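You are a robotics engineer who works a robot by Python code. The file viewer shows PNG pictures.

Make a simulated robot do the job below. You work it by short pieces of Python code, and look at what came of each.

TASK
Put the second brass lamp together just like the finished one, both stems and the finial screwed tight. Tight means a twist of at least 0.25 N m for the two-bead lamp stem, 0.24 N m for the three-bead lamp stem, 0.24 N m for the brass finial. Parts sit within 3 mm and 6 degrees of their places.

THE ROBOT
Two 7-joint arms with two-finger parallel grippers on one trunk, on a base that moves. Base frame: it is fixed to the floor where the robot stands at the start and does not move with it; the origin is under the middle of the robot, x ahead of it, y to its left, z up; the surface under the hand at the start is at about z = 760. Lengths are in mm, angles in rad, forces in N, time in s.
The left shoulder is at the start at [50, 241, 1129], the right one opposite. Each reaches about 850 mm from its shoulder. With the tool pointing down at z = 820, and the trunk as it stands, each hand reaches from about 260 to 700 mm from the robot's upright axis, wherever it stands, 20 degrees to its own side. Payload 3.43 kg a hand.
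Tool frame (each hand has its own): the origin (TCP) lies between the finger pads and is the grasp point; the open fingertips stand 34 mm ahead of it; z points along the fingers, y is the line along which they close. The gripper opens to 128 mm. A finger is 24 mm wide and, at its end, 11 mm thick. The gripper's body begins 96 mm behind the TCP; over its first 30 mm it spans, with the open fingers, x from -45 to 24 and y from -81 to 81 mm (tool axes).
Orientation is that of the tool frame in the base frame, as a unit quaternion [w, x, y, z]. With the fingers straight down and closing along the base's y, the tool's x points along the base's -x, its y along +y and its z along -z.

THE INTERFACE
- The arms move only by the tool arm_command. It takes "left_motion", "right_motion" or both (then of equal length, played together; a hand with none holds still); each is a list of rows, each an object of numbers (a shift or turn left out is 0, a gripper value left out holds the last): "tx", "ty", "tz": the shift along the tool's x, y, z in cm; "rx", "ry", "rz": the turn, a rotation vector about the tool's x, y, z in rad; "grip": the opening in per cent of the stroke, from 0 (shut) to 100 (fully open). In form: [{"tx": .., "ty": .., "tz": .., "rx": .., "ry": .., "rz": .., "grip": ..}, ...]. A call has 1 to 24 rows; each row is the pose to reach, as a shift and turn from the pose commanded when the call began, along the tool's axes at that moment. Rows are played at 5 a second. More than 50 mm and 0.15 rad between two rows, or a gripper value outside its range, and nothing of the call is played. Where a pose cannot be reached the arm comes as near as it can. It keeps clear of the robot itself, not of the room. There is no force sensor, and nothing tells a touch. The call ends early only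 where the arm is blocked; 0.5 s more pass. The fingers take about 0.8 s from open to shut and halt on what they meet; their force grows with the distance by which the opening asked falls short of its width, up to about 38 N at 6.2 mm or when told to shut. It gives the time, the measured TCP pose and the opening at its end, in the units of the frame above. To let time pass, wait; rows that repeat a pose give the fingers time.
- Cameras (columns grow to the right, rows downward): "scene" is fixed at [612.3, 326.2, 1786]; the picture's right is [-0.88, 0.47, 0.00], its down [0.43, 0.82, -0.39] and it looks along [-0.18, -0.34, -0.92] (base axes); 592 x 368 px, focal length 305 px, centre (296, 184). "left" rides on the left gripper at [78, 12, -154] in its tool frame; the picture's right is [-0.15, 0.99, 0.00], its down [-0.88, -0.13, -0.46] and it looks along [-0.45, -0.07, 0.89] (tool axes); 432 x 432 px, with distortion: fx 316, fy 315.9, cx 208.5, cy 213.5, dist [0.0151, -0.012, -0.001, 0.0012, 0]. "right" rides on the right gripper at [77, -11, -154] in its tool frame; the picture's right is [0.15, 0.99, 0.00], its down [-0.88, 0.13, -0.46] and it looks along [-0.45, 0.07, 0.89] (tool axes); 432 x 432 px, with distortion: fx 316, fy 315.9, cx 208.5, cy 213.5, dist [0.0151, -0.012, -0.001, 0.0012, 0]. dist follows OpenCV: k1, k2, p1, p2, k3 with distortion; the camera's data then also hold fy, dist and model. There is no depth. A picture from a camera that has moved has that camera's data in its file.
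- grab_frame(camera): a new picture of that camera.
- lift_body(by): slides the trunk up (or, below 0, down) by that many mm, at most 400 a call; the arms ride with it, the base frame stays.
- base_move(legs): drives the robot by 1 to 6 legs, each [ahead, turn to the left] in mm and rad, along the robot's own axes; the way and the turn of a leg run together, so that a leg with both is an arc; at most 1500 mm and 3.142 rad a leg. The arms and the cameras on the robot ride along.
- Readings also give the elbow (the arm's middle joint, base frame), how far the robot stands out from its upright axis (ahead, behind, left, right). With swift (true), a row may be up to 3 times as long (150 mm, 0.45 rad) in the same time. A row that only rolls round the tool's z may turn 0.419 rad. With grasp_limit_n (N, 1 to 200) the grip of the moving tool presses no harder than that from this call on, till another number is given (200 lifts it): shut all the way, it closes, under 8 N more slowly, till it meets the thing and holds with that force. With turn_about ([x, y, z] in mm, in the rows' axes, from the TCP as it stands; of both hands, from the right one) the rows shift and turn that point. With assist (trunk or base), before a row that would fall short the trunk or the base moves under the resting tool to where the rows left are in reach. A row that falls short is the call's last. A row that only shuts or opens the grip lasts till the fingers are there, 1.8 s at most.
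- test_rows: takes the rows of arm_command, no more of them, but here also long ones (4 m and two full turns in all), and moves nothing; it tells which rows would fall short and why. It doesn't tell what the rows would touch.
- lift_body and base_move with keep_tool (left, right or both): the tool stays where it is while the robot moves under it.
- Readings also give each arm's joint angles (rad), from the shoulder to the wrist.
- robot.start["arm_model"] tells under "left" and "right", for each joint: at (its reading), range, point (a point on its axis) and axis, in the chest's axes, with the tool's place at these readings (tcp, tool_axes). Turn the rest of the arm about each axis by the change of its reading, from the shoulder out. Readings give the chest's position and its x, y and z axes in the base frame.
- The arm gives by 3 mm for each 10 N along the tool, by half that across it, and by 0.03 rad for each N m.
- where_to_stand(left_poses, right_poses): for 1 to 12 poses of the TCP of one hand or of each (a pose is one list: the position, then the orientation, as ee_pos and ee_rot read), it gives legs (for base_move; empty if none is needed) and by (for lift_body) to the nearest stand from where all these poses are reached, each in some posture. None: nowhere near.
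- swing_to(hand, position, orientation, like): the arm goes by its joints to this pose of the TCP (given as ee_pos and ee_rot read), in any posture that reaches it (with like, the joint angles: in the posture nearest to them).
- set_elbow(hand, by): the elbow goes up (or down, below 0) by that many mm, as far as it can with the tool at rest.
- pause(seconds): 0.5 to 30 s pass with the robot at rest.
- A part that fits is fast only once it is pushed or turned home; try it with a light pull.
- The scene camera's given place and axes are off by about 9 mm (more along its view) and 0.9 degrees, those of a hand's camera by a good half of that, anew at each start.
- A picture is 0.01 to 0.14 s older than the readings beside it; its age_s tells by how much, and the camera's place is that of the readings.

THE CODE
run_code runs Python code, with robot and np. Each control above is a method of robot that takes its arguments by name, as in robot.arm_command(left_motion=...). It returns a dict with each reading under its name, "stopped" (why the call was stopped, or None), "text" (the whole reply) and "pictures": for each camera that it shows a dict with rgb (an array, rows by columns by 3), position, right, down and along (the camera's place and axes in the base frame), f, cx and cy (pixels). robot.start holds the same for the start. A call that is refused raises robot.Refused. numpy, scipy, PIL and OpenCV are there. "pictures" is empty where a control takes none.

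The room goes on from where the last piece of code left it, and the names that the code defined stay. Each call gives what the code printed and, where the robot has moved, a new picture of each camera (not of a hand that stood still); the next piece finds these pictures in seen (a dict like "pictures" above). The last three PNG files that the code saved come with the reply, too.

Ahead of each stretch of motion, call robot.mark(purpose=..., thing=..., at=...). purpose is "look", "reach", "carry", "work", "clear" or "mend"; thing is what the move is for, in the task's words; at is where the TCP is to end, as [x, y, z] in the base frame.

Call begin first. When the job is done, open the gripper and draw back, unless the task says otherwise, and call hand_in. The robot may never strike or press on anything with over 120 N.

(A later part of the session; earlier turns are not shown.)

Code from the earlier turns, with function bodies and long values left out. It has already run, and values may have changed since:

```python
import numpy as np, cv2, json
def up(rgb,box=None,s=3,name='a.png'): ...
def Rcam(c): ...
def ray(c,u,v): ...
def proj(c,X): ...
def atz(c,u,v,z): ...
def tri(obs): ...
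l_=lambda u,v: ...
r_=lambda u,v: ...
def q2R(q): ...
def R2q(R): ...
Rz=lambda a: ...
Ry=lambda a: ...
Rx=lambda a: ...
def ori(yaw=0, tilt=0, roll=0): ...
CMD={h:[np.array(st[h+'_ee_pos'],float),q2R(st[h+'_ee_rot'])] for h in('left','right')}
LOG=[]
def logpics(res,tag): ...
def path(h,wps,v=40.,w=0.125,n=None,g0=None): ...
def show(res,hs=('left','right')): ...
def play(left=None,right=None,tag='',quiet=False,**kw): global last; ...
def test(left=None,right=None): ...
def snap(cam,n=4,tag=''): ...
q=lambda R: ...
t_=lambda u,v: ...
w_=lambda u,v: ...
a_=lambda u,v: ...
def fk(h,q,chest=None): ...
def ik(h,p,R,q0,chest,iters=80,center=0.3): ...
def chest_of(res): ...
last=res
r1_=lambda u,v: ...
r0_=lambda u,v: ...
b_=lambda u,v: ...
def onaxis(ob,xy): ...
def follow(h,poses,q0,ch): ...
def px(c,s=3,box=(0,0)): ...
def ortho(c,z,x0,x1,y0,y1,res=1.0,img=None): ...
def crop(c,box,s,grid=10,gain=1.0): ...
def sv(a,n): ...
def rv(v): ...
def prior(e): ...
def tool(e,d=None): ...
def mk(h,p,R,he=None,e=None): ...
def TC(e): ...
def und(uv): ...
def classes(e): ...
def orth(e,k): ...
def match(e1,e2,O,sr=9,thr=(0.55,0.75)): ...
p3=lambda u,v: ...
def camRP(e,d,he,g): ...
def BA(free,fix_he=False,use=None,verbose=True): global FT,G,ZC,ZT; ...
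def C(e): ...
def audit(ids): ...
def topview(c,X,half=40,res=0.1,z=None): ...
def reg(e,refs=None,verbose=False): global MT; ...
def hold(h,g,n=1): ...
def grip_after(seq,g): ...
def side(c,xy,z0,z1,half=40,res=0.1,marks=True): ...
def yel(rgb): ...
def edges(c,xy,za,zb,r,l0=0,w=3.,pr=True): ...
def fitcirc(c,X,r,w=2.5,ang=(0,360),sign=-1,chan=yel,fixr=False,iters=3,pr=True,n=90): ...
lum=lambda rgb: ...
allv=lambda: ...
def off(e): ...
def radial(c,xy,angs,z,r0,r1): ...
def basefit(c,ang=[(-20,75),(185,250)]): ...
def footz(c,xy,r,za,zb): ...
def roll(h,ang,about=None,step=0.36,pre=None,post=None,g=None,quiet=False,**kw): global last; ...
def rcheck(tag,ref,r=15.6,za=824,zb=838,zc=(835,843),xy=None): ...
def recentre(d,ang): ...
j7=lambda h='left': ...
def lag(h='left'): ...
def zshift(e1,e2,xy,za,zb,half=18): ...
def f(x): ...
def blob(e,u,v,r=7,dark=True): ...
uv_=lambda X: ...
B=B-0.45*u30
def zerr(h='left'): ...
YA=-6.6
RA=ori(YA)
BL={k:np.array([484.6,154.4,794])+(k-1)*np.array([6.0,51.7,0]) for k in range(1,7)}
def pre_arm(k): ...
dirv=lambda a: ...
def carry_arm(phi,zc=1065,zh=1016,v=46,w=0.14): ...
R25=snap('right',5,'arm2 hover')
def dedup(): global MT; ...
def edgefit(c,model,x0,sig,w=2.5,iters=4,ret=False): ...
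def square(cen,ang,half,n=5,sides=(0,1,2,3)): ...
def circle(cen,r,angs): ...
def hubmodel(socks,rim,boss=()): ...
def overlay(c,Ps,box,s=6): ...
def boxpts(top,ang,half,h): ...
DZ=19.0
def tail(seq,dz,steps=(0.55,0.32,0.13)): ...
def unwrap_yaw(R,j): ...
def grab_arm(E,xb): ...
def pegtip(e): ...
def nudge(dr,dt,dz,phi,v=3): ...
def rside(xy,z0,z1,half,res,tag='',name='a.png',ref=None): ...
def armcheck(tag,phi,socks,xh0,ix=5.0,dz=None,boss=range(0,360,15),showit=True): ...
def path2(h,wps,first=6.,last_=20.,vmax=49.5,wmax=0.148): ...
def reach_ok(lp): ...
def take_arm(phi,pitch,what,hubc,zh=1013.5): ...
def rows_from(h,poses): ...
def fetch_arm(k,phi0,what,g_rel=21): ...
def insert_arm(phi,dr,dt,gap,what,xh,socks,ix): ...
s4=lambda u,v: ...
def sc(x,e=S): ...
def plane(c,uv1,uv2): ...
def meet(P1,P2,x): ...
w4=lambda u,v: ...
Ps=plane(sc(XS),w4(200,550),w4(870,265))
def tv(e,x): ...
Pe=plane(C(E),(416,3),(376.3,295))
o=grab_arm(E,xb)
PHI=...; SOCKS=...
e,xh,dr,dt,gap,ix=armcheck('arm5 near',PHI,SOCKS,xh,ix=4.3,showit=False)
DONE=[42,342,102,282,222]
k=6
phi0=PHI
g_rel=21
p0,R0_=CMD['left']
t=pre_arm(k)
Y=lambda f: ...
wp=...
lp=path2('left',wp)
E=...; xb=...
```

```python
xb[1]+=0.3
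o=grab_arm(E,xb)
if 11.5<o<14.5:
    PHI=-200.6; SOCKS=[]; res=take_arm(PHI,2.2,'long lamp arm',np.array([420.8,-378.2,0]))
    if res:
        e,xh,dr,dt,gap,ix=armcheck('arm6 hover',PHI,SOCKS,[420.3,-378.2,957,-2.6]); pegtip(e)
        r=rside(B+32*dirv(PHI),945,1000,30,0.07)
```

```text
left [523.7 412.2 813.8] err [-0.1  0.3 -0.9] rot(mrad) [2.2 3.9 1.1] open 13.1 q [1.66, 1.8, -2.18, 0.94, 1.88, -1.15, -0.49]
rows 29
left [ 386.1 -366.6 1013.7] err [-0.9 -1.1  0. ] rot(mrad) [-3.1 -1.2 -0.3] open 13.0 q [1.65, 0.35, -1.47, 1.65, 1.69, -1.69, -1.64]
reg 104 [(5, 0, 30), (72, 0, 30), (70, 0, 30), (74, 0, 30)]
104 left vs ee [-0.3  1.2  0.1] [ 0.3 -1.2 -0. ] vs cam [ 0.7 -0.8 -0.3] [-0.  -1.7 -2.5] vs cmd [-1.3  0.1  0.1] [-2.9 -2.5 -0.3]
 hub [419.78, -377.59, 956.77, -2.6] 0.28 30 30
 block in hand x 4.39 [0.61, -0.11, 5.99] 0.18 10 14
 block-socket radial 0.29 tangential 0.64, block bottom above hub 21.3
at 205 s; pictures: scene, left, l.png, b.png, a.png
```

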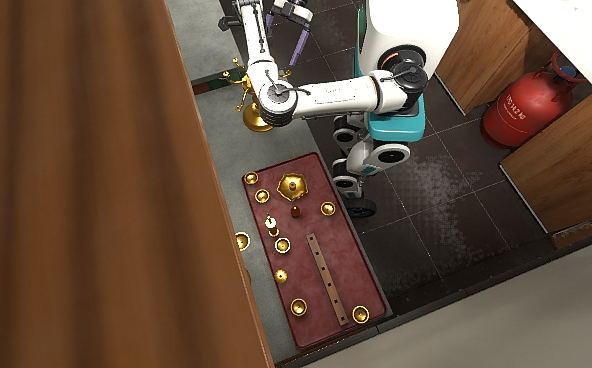

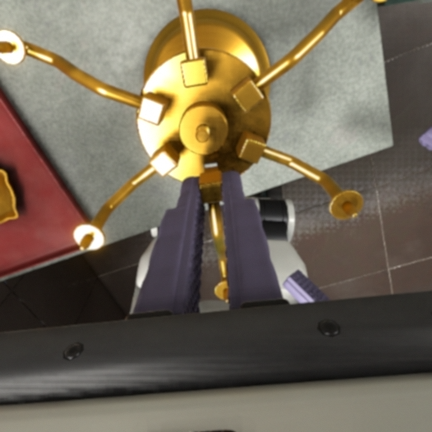

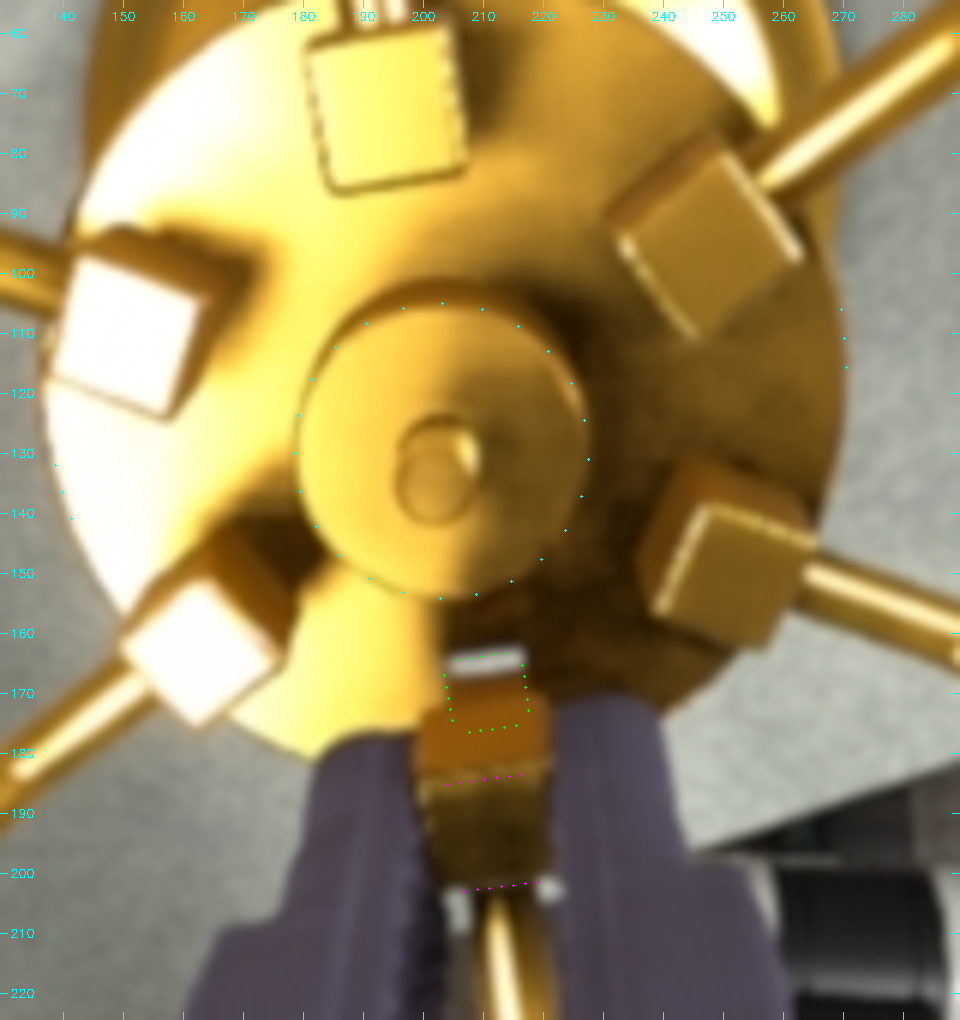

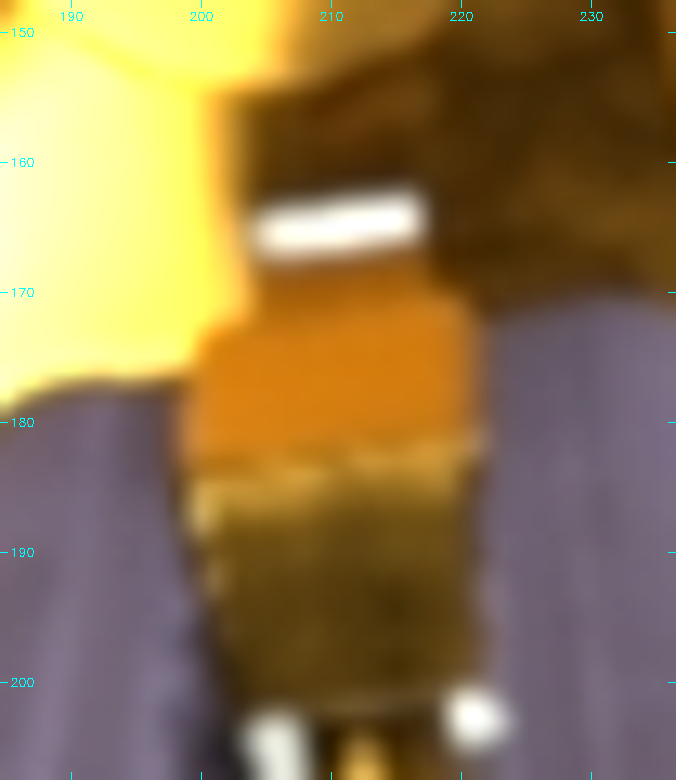

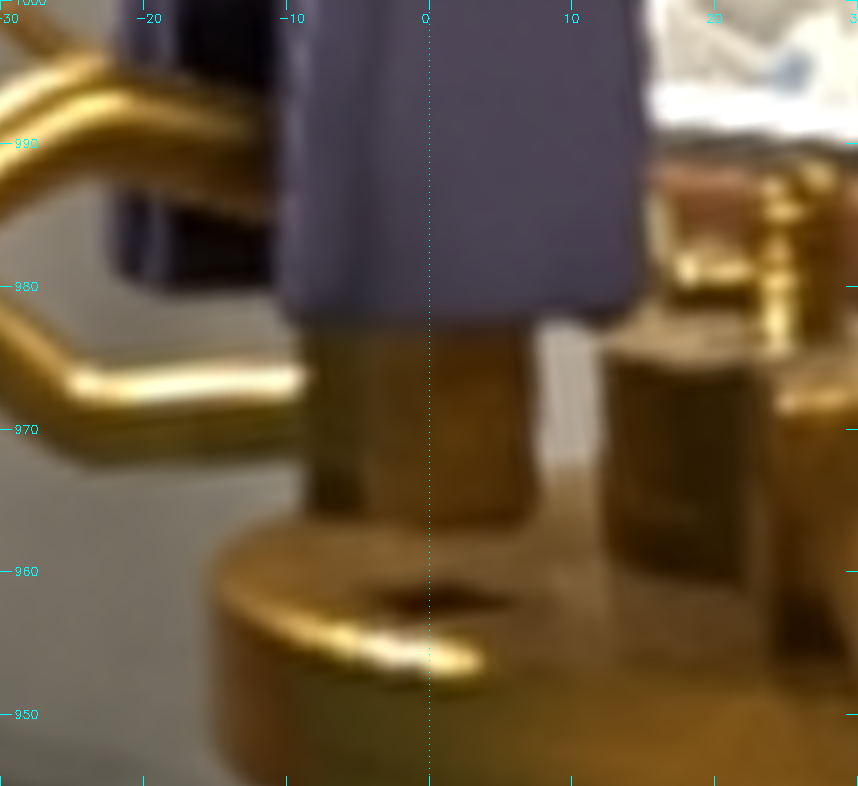

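```python
nudge(-0.05,-0.55,-3.1,PHI)
e,xh,dr,dt,gap,ix=armcheck('arm6 near',PHI,SOCKS,xh,ix=4.4,showit=False); pegtip(e)
r=rside(B+32*dirv(PHI),945,1000,30,0.07,name='c.png')
if abs(dr)<0.9 and abs(dt)<0.9:
    out=insert_arm(PHI,dr*.8,dt*.8,gap,'long lamp arm',xh,SOCKS,ix); print(out)
```

```text
left [ 386.9 -364.4 1010.8] err [-0.4  0.6  0.2] rot(mrad) [-3.1 -1.2 -0.3] open 13.0 q [1.64, 0.35, -1.48, 1.65, 1.69, -1.69, -1.64]
reg 106 [(104, 0, 30), (104, 1, 9), (5, 0, 30), (72, 0, 30), (70, 0, 30)]
106 left vs ee [-1.   0.1 -0.6] [-0.8 -2.1  0.6] vs cam [-0.7 -0.8  0.3] [ 1.3 -1.4 -0.8] vs cmd [-1.4  0.7 -0.4] [-4.  -3.3  0.3]
 hub [419.32, -377.31, 956.75, -2.6] 0.27 30 30
 block in hand x 4.08 [0.32, 3.74, 5.77] 0.34 13 14
 block-socket radial 0.35 tangential -0.33, block bottom above hub 17.8
left [ 387.4 -365.9 1008. ] err [-0.  -0.5  2.8] rot(mrad) [-5.4 -2.9  1.7] open 13.0 q [1.64, 0.35, -1.48, 1.65, 1.68, -1.68, -1.64]
RESISTS
False
at 207 s; pictures: scene, left, b.png, c.png
```

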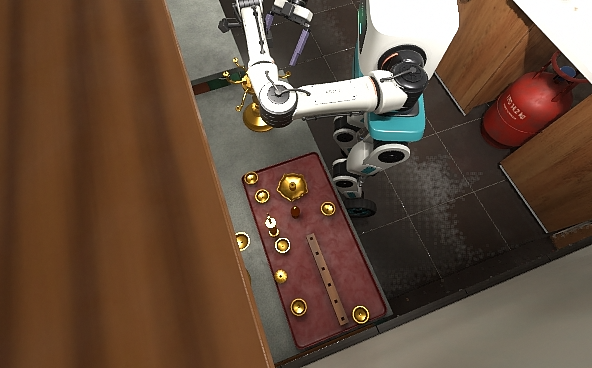

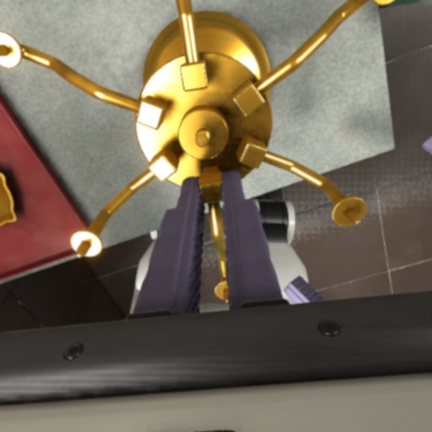

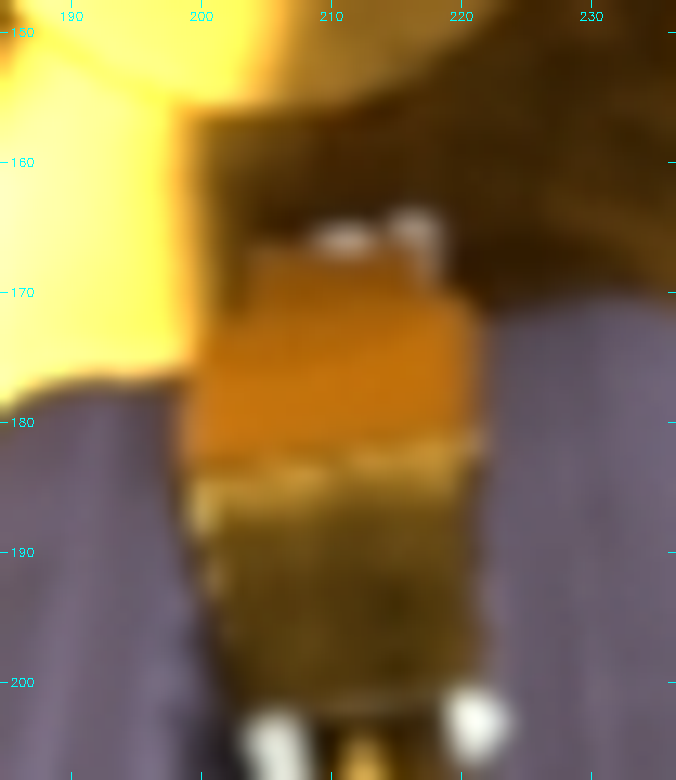

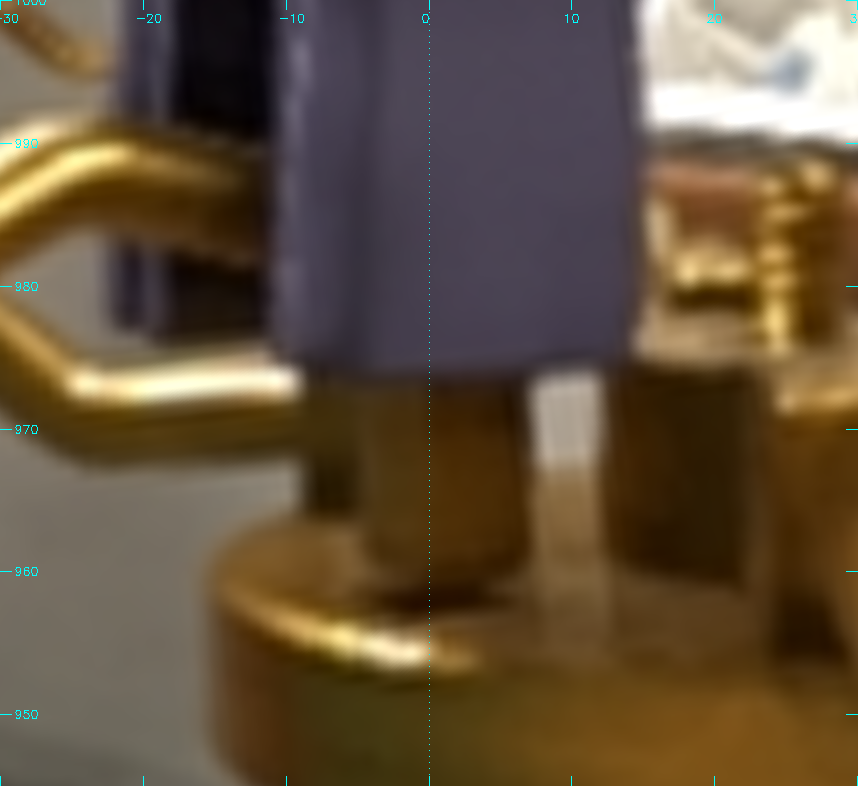

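```python
import inspect
print(PHI, xh, ix, DONE, DZ)
e,xh_,dr,dt,gap,ix_=armcheck('arm6 stuck',PHI,[],xh,ix=ix)
pegtip(e)
r=rside(B+32*dirv(PHI),940,1030,40,0.09)
print(zerr(), last['left_ee_pos'], CMD['left'][0])
```

```text
-200.6 [ 419.3 -377.3  956.8   -2.6    4.6   43.6   14.9] 4.080474655383098 [42, 342, 102, 282, 222] 19.0
reg 108 [(104, 0, 30), (104, 1, 8), (106, 0, 30), (106, 1, 11), (5, 0, 30), (72, 0, 30)]
108 left vs ee [-0.5  0.4  0.9] [-0.5 -1.9 -0.8] vs cam [ 1.  -1.5  1.2] [-0.8 -1.6 -1.4] vs cmd [-0.6 -0.1  3.6] [-5.9 -4.8  0.9]
 hub [419.68, -377.09, 956.9, -2.6] 0.29 30 30
 block in hand x 4.18 [-0.1, 1.43, 5.81] 0.25 12 14
 block-socket radial -0.89 tangential 0.72, block bottom above hub 16.4
2.756703973217782 [387.4, -365.9, 1008.0] [ 387.4 -365.4 1005.2]
at 207 s; pictures: l.png, b.png, a.png
```

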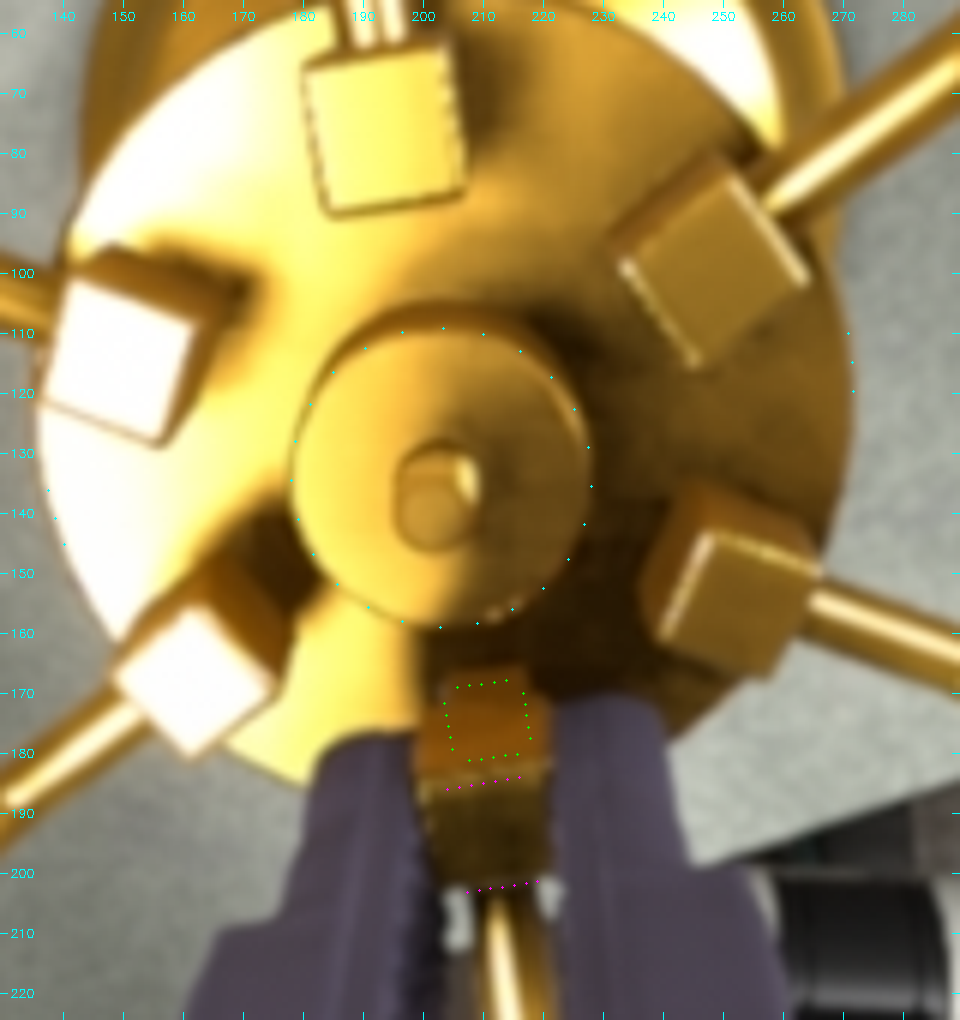

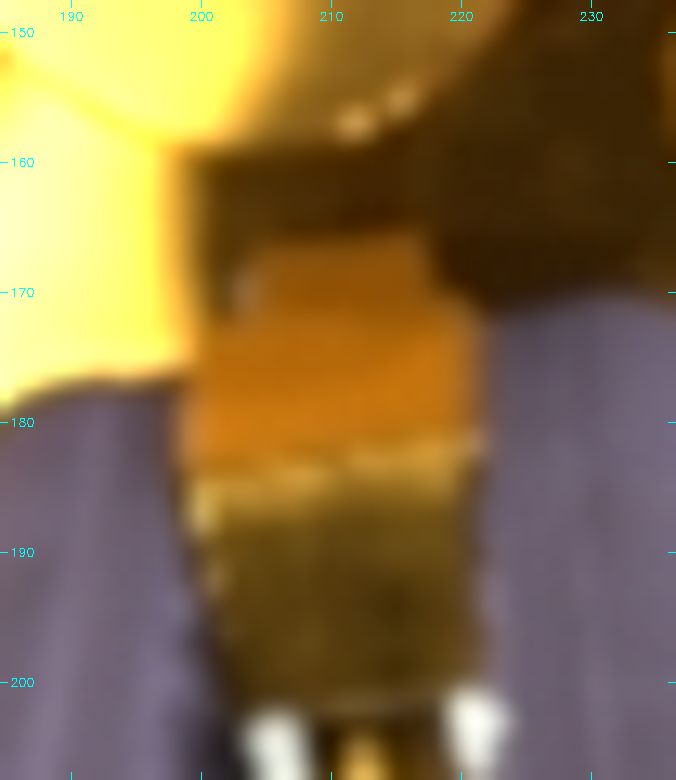

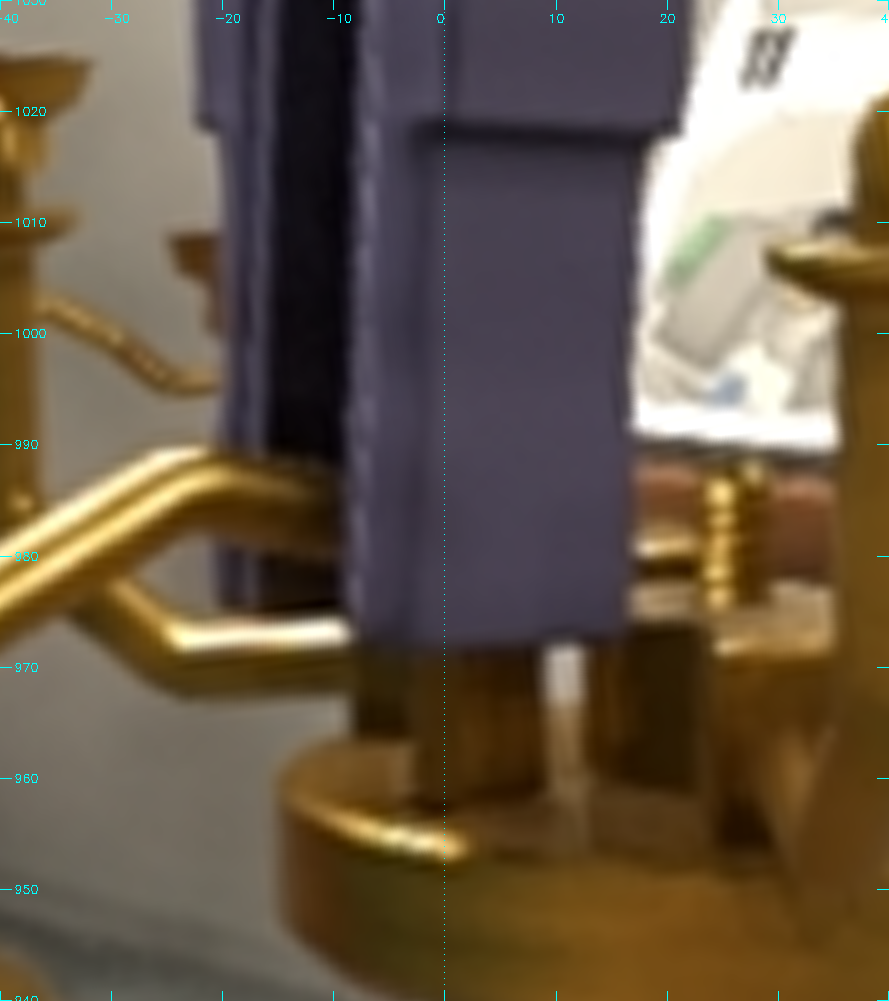

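```python
c=C(e); 
g=lum(e['rgb'])
for col in (206,208,210,212,214,216):
    print(col, np.round(g[160:172,col]).astype(int).tolist())
for uv in [(204,166.4),(217,165.0),(210.5,165.7)]:
    p=atz(c,uv,957.0); d=p[:2]-xh_[:2]
    print(uv, np.round([d@dirv(PHI)[:2], d@dirv(PHI+90)[:2]],2))
print([(i,x['tag']) for i,x in enumerate(LOG) if x['cam']=='left'][-25:])
```

```text
206 [31, 28, 29, 30, 29, 30, 36, 48, 53, 54, 54, 58]
208 [28, 26, 27, 28, 27, 27, 35, 47, 52, 52, 52, 54]
210 [26, 25, 27, 27, 25, 26, 36, 48, 51, 51, 51, 53]
212 [24, 24, 24, 23, 21, 25, 37, 48, 51, 52, 52, 53]
214 [24, 24, 24, 22, 21, 27, 41, 49, 52, 52, 52, 53]
216 [26, 26, 26, 26, 24, 31, 44, 50, 51, 51, 52, 54]
Traceback (most recent call last):
  File "code88", line 6, in <module>
    p=atz(c,uv,957.0); d=p[:2]-xh_[:2]
TypeError: atz() missing 1 required positional argument: 'z'
at 207 s; pictures: none, as the robot has not moved
```

```python
for uv in [(204,166.4),(217,165.3),(210.5,166.0)]:
    p=atz(c,uv[0],uv[1],957.0); d=p[:2]-xh_[:2]
    print(uv, np.round([d@dirv(PHI)[:2], d@dirv(PHI+90)[:2]],2))
print([(i,x['tag']) for i,x in enumerate(LOG) if x['cam']=='left'][-25:])
```

```text
(204, 166.4) [25.4 -3.7]
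(217, 165.3) [25.9  5.2]
(210.5, 166.0) [25.7  0.7]
[(62, 'arm2 near'), (63, 'arm2 near'), (65, 'arm2 in'), (66, 'arm2 home'), (68, 'arm1 pre'), (70, 'arm1 hover'), (72, 'arm1 near'), (74, 'arm home'), (76, 'arm4 pre'), (78, 'arm4 hover'), (80, 'arm4 hover'), (82, 'arm4 near'), (84, 'arm home'), (86, 'arm3 pre'), (88, 'arm3 hover'), (90, 'arm3 near'), (92, 'arm home'), (94, 'arm5 pre'), (96, 'arm5 hover'), (98, 'arm5 near'), (100, 'arm home'), (102, 'arm6 pre'), (104, 'arm6 hover'), (106, 'arm6 near'), (108, 'arm6 stuck')]
at 207 s; pictures: none, as the robot has not moved
```

```python
p0,R0_=CMD['left']; p1=p0+1.5*dirv(PHI)-0.35*dirv(PHI+90)
robot.mark(purpose='mend',thing='long lamp arm',at=(p1+[0,0,4]).tolist())
play(left=[(p0+[0,0,3.2],R0_,None),(p1+[0,0,4.2],R0_,None)])
e,xh_,dr,dt,gap,ix_=armcheck('arm6 near2',PHI,[],xh,ix=ix)
pegtip(e); c=C(e); g=lum(e['rgb'])
for col in (206,210,214): print(col, np.round(g[160:175,col]).astype(int).tolist())
r=rside(B+32*dirv(PHI),940,1000,40,0.09)
```

```text
left [ 385.3 -365.2 1008.2] err [-0.9 -0.7 -1.2] rot(mrad) [-1.1 -1.6  1.6] open 13.0 q [1.64, 0.35, -1.48, 1.66, 1.68, -1.68, -1.63]
reg 110 [(104, 0, 30), (104, 1, 11), (108, 0, 30), (108, 1, 11), (106, 0, 30), (106, 1, 11), (5, 0, 28)]
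110 left vs ee [-0.5  0.6 -0.2] [-2.3 -0.1 -0.9] vs cam [2.5 0.5 0.1] [ 1.5 -1.2 -2.1] vs cmd [-1.4 -0.1 -1.5] [-3.5 -1.7  0.7]
 hub [419.69, -377.16, 956.85, -2.6] 0.25 30 30
 block in hand x 4.06 [0.02, 4.45, 5.8] 0.26 12 14
 block-socket radial 1.63 tangential 0.54, block bottom above hub 15.5
206 [41, 35, 31, 25, 32, 80, 118, 105, 71, 55, 55, 58, 62, 65, 66]
210 [31, 30, 27, 28, 58, 109, 132, 98, 58, 53, 55, 57, 62, 65, 69]
214 [25, 24, 23, 39, 92, 132, 111, 70, 53, 53, 55, 60, 65, 69, 73]
at 208 s; pictures: scene, l.png, b.png, a.png
```

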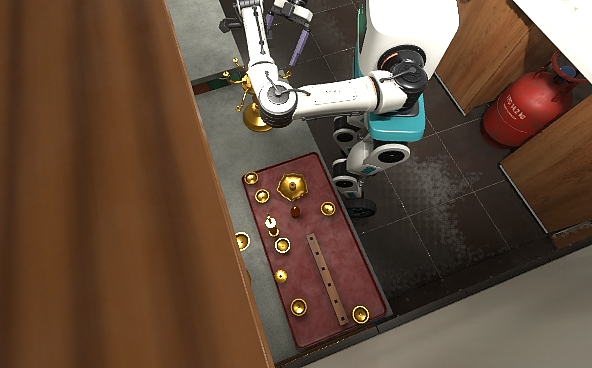

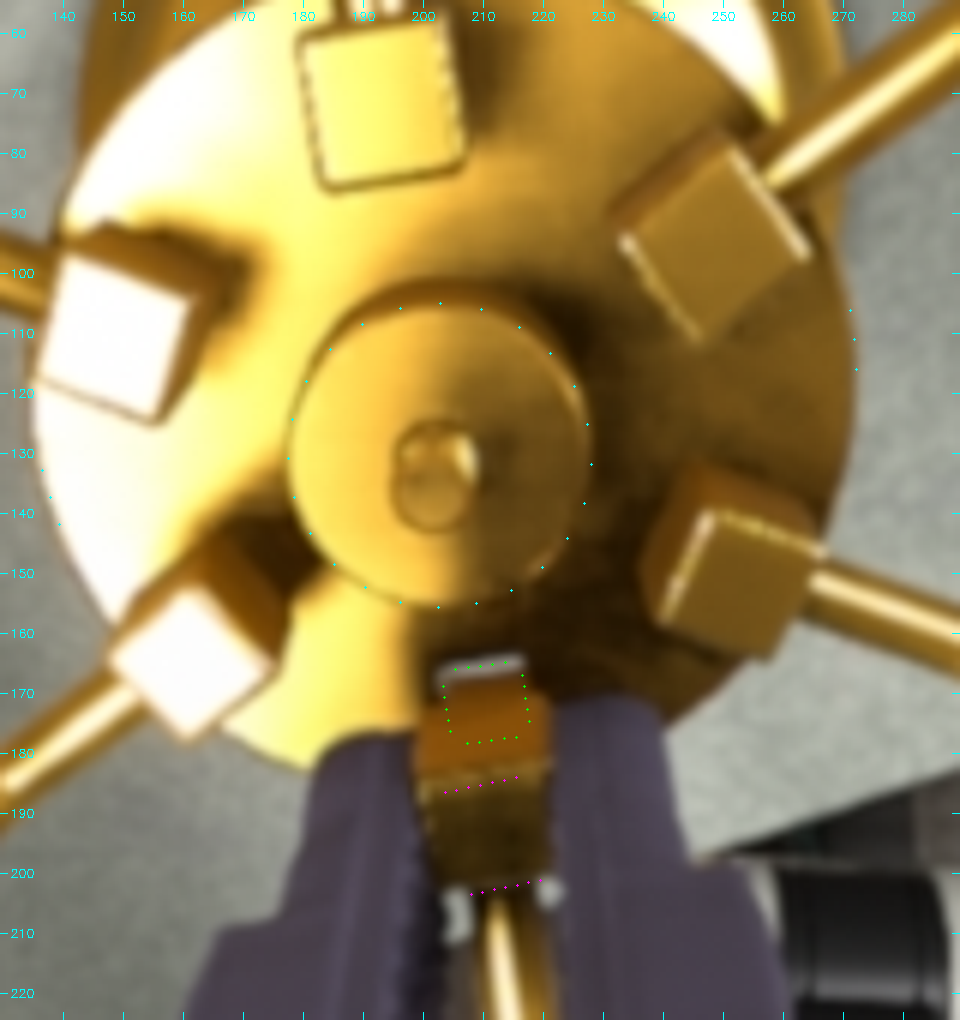

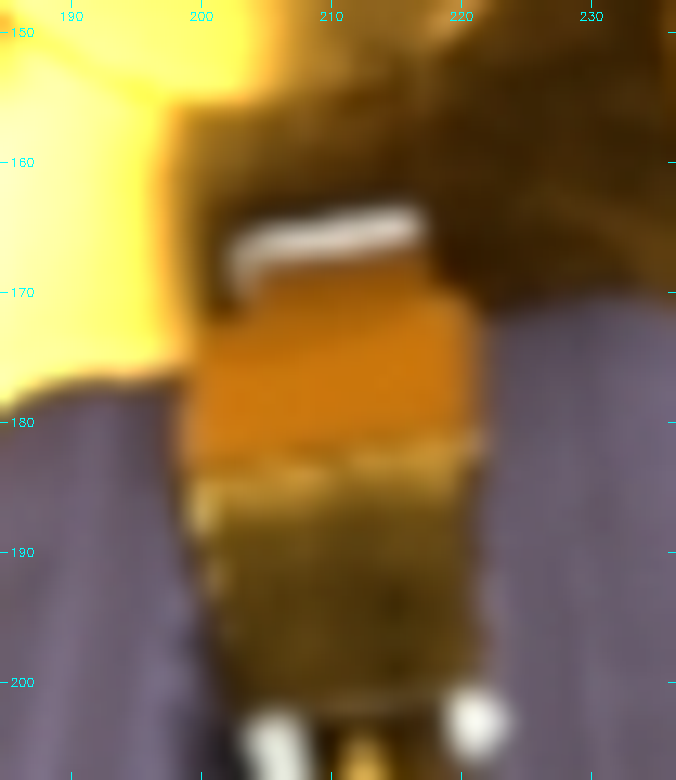

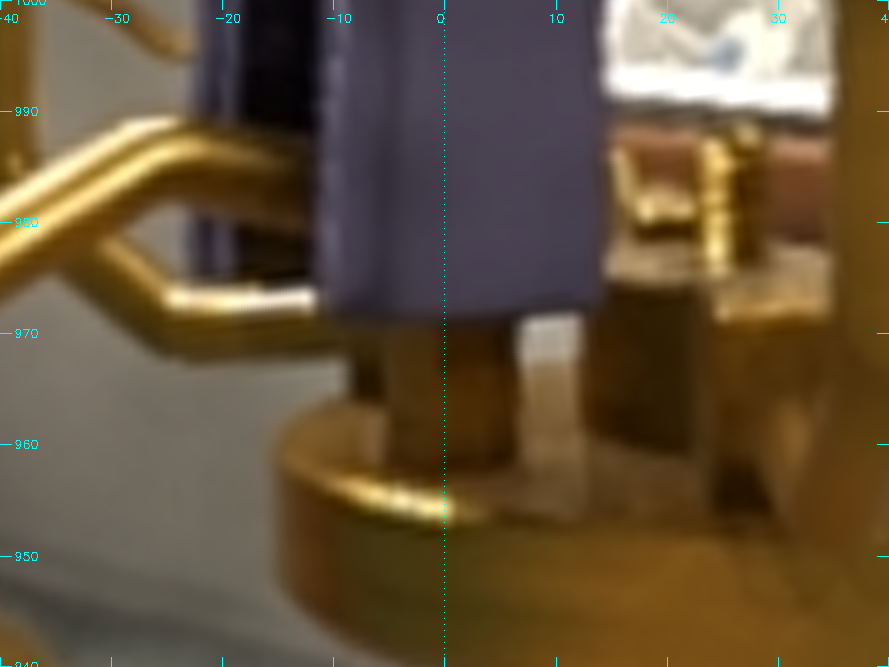

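```python
ims=[]
for i in (63,72,82,90,98,106,108,110):
    a=crop(LOG[i],(192,152,230,186),8,gain=1.3); cv2.putText(a,str(i)+' z%.1f'%LOG[i]['pos'][2],(60,262),0,0.6,(0,255,0),2); ims.append(a)
sv(np.vstack([np.hstack(ims[:4]),np.hstack(ims[4:])]),'a.png')
```

```text
at 208 s; pictures: a.png
```

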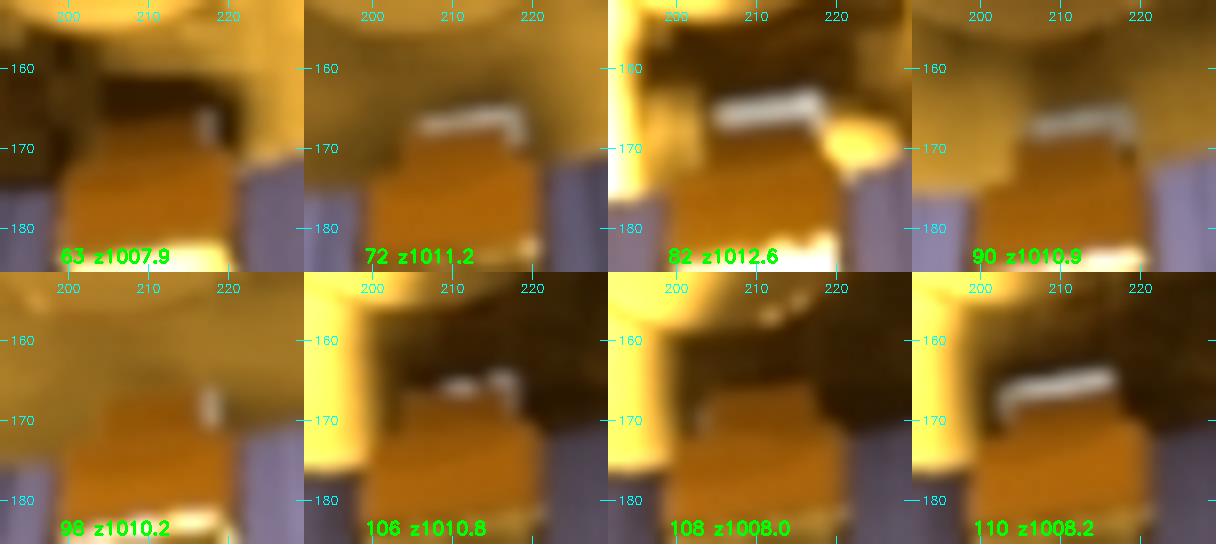

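```python
p0,R0_=CMD['left']; p1=p0-0.45*dirv(PHI)-0.25*dirv(PHI+90)
robot.mark(purpose='work',thing='long lamp arm',at=[p1[0],p1[1],991.0])
play(left=[(p1+[0,0,-0.5],R0_,None),(p1+[0,0,-2],R0_,None),(p1+[0,0,-3.7],R0_,None),(p1+[0,0,-5.2],R0_,None)])
print(zerr())
if zerr()<1.5:
    nudge(0,0,-13.0,PHI,v=4.5)
    e,xh_,dr,dt,gap,ix_=armcheck('arm home',PHI,[],xh,ix=ix)
    r=rside(B+32*dirv(PHI),935,1030,55,0.11)
else: print('RESISTS')
```

```text
left [ 386.6 -364.7 1004.7] err [-0.1 -0.3  0.5] rot(mrad) [-0.5  2.3 -0.3] open 13.0 q [1.63, 0.35, -1.48, 1.65, 1.68, -1.68, -1.64]
0.4567039732178273
left [ 387.2 -364.4  993.5] err [0.5 0.  2.3] rot(mrad) [-3.5 -3.2  1.7] open 13.0 q [1.62, 0.36, -1.5, 1.66, 1.66, -1.65, -1.63]
reg 112 [(108, 0, 30), (108, 1, 9), (104, 0, 30), (104, 1, 8), (106, 0, 30), (106, 1, 8), (110, 0, 30), (110, 1, 8)]
112 left vs ee [-2.3  0.5 -0.6] [-1.4  0.   0.9] vs cam [-0.  -0.3  0.2] [1.4 1.2 0.6] vs cmd [-1.8  0.5  1.6] [-4.8 -3.2  2.6]
 hub [419.48, -377.04, 956.88, -2.6] 0.23 29 30
 block in hand x 4.08 [-0.0, 4.67, 5.79] 0.18 11 14
 block-socket radial 1.41 tangential -0.04, block bottom above hub 0.4
at 210 s; pictures: scene, left, l.png, a.png
```

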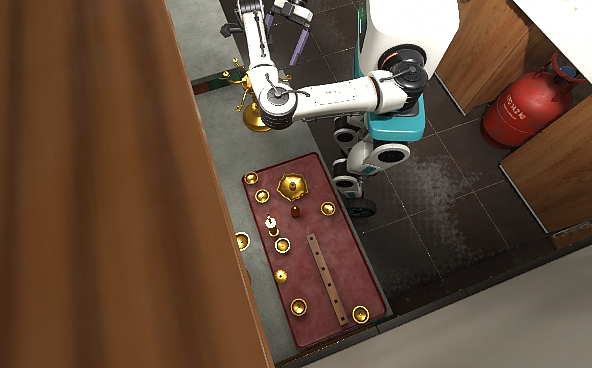

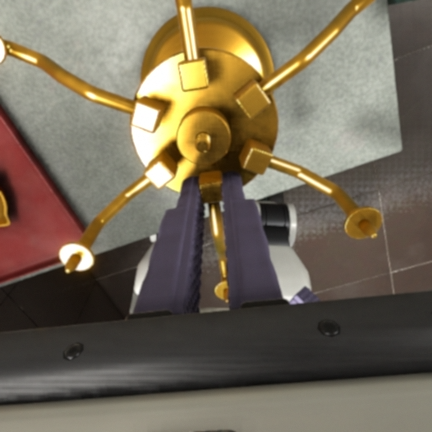

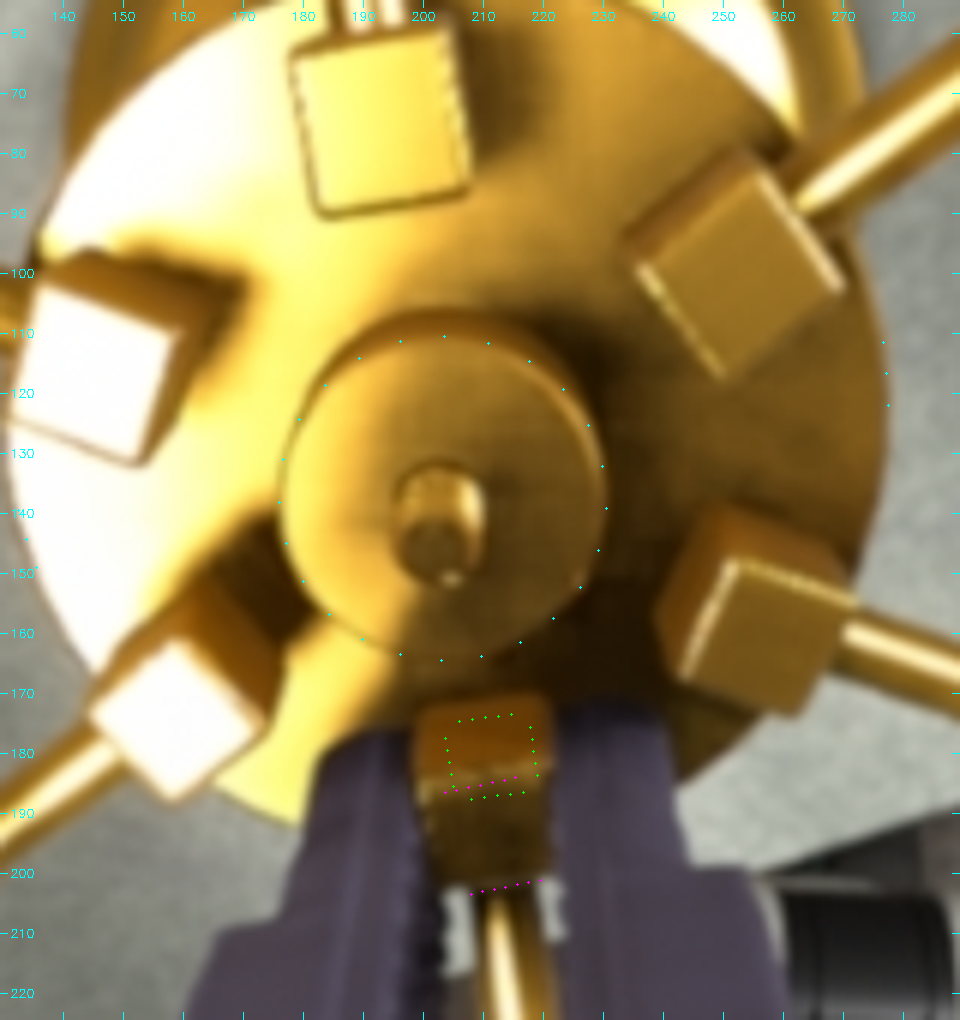

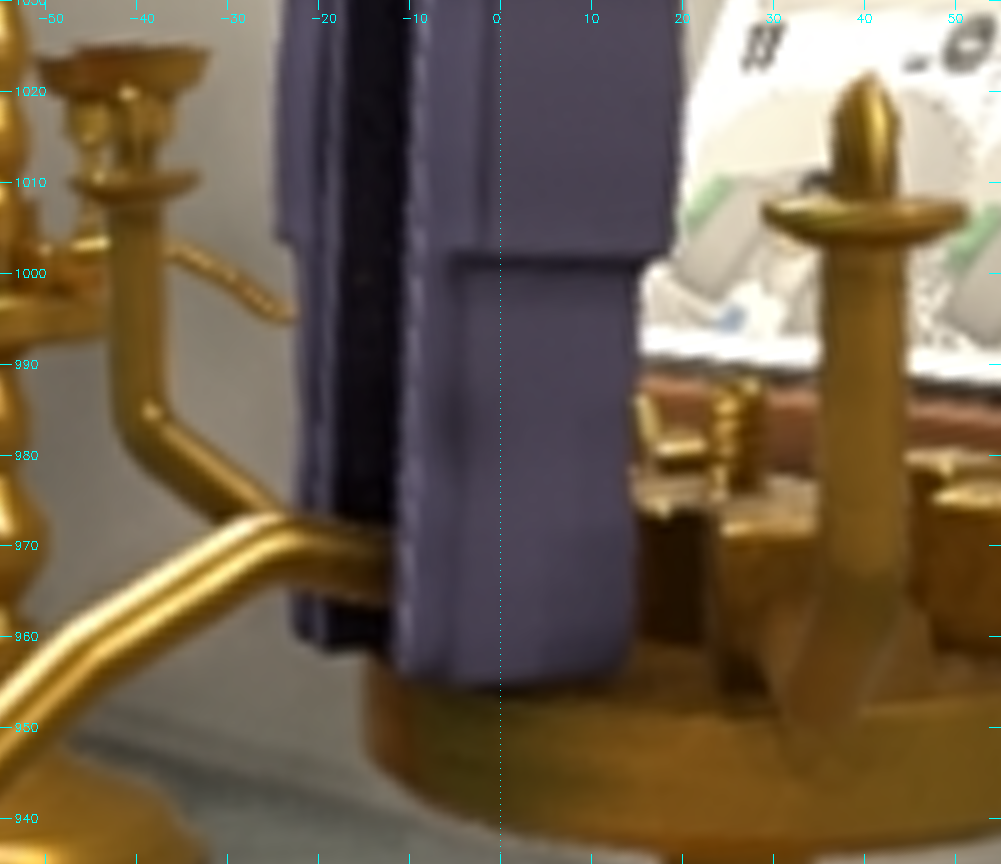

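```python
DONE.append(162)
CUPS=dict(a=(385,97),b=(566,-55),c=(572,-137),d=(590,150),e=(612,325),f=(458,425))
for k,xy in CUPS.items():
    out=[]
    for x in LOG:
        if x['cam']=='scene': continue
        try: c=C(x)
        except Exception as ex: continue
        P=np.array([xy[0],xy[1],780.]); d=P-c['position']; dist=np.linalg.norm(d)
        if d@c['along']<=0.5*dist: continue
        uv=proj(c,P[None])[0]
        if 20<uv[0]<412 and 20<uv[1]<290: out.append((round(dist),x['id'],x['cam'][0],round(np.degrees(np.arcsin(-d[2]/dist))),np.round(uv).astype(int).tolist(),'d' in x))
    print(k,sorted(out)[:10])
```

```text
a [(236, 68, 'l', 70, [80, 36], False), (254, 50, 'l', 48, [79, 260], False), (279, 48, 'l', 53, [91, 235], True), (418, 2, 'l', 75, [218, 142], True), (570, 1, 'r', 57, [399, 134], False), (571, 5, 'r', 57, [400, 134], True)]
b [(251, 23, 'l', 57, [173, 239], True), (293, 21, 'l', 62, [178, 213], True), (476, 9, 'l', 69, [206, 178], True), (515, 12, 'r', 14, [321, 219], True), (520, 27, 'r', 8, [326, 251], True), (520, 33, 'r', 8, [326, 251], True), (520, 34, 'r', 8, [326, 251], True), (520, 36, 'r', 8, [326, 251], True), (520, 37, 'r', 8, [326, 251], True), (520, 38, 'r', 8, [326, 251], True)]
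c [(340, 21, 'l', 50, [158, 280], True), (457, 12, 'r', 15, [281, 207], True), (460, 27, 'r', 9, [287, 241], True), (460, 29, 'r', 9, [287, 241], True), (460, 31, 'r', 9, [287, 242], True), (460, 33, 'r', 9, [287, 242], True), (460, 34, 'r', 9, [287, 242], True), (460, 36, 'r', 9, [287, 242], True), (460, 37, 'r', 9, [287, 242], True), (460, 38, 'r', 9, [287, 242], True)]
d [(284, 68, 'l', 51, [237, 278], False), (290, 57, 'l', 49, [179, 287], True), (396, 11, 'l', 48, [29, 235], True), (512, 2, 'l', 52, [269, 266], True), (512, 9, 'l', 60, [346, 175], True), (655, 1, 'r', 47, [380, 251], False), (656, 5, 'r', 47, [380, 251], True), (699, 12, 'r', 10, [376, 243], True), (708, 27, 'r', 6, [379, 268], True), (708, 29, 'r', 6, [379, 268], True)]
e [(285, 76, 'l', 51, [261, 278], False), (286, 94, 'l', 51, [201, 283], False), (288, 59, 'l', 41, [405, 289], False), (293, 86, 'l', 49, [321, 272], False), (296, 102, 'l', 48, [146, 289], False), (309, 57, 'l', 45, [384, 267], True), (385, 11, 'l', 49, [180, 287], True), (567, 2, 'l', 46, [383, 265], True), (864, 12, 'r', 8, [407, 256], True), (875, 27, 'r', 5, [409, 277], True)]
f [(212, 78, 'l', 63, [402, 50], True), (221, 102, 'l', 86, [209, 76], False), (223, 15, 'l', 51, [309, 262], True), (226, 94, 'l', 78, [289, 64], False), (242, 76, 'l', 66, [376, 53], False), (243, 14, 'l', 55, [302, 239], True), (334, 11, 'l', 61, [314, 195], True)]
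at 210 s; pictures: none, as the robot has not moved
```

```python
def cut(i,P,hw=45,s=4,gain=1.0):
    c=C(LOG[i]); u,v=proj(c,np.array([P],float))[0]; u=int(np.clip(u,hw,432-hw)); v=int(np.clip(v,hw,432-hw))
    a=crop(c,(u-hw,v-hw,u+hw,v+hw),s,gain=gain); cv2.putText(a,str(i),(40,hw*2*s-12),0,0.6,(0,255,0),2); return a
sv(np.vstack([np.hstack([cut(102,(458,425,780)),cut(15,(458,425,780)),cut(78,(458,425,780))]),np.hstack([cut(68,(385,97,780)),cut(48,(385,97,780)),cut(23,(566,-55,780))])]),'a.png')
sv(np.vstack([side(C(LOG[27]),(572,-137),750,810,45,0.1),side(C(LOG[27]),(566,-55),750,810,45,0.1)]),'b.png')
r=snap('right',6,'fin'); r['d']=R25['d']; r['pr']=R25['pr']; sv(crop(r,(0,0,432,300),2.5),'l.png')
```

```text
Traceback (most recent call last):
  File "code94", line 6, in <module>
    r=snap('right',6,'fin'); r['d']=R25['d']; r['pr']=R25['pr']; sv(crop(r,(0,0,432,300),2.5),'l.png')
                                                                    ~~~~^^^^^^^^^^^^^^^^^^^^^
  File "code18", line 3, in crop
    im=Image.fromarray(np.clip(c['rgb']*gain,0,255).astype(np.uint8)).crop(box); im=im.resize((im.width*s,im.height*s),Image.BICUBIC); a=np.array(im)
                                                                                    ~~~~~~~~~^^^^^^^^^^^^^^^^^^^^^^^^^^^^^^^^^^^^^^^^
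TypeError: 'float' object cannot be interpreted as an integer
at 210 s; pictures: a.png, b.png
```

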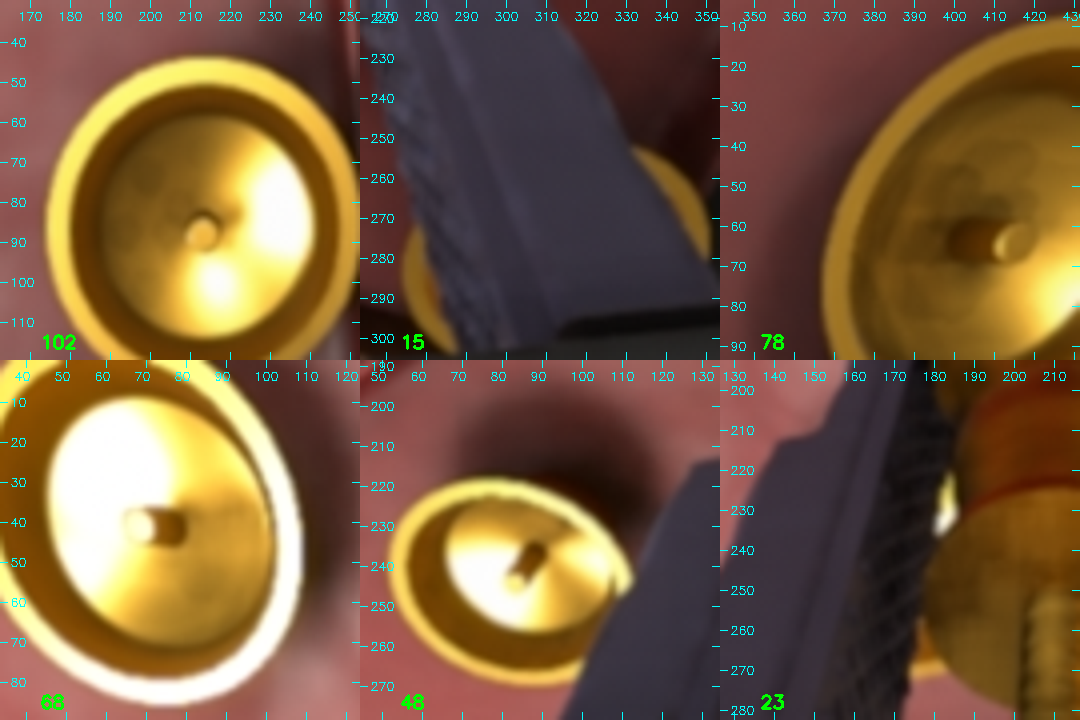

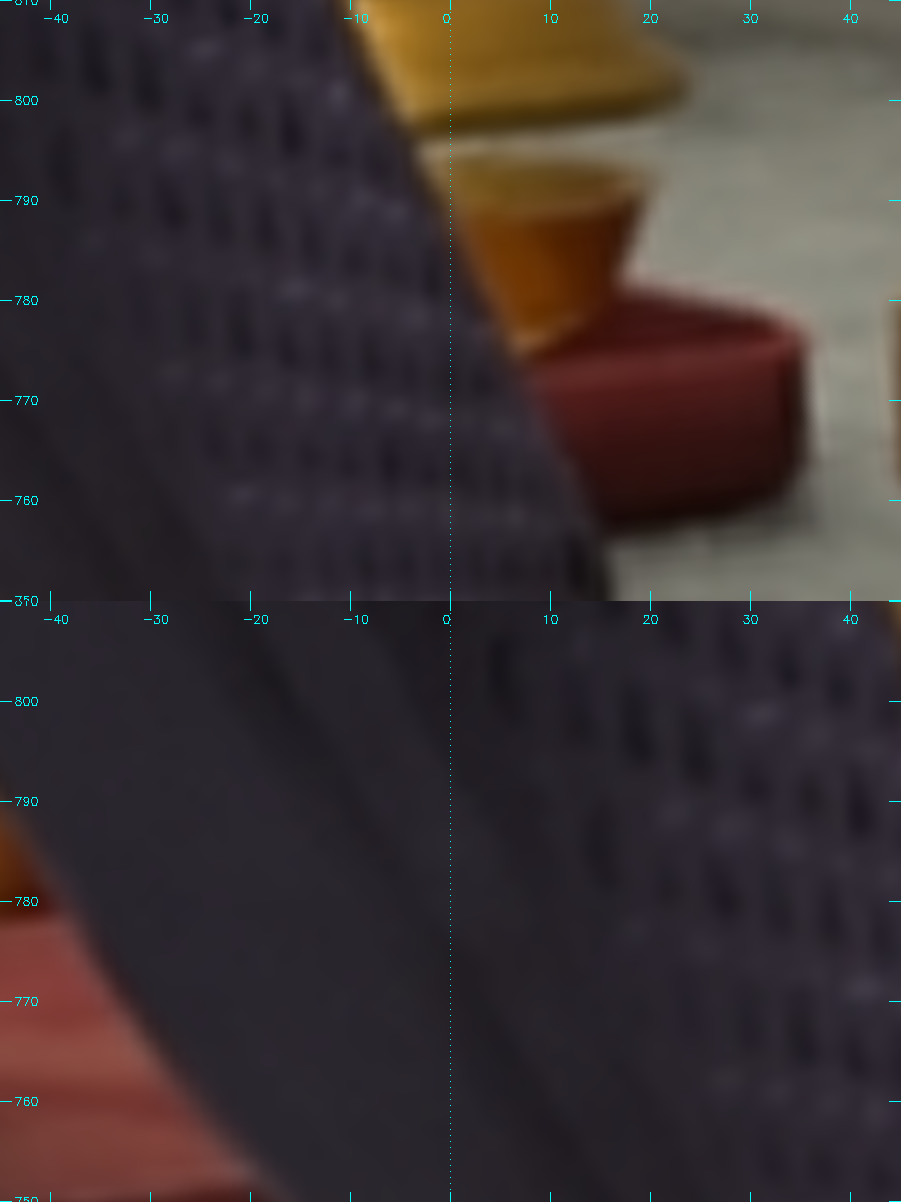

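```python
sv(crop(r,(0,0,432,300),2),'l.png')
sv(np.vstack([side(C(LOG[12]),(572,-137),750,810,45,0.1),side(C(LOG[12]),(566,-55),750,810,45,0.1)]),'b.png')
F=np.array([789,158.,0])
sv(side(C(r),F[:2],930,1080,170,0.28),'a.png')
```

```text
at 210 s; pictures: l.png, b.png, a.png
```

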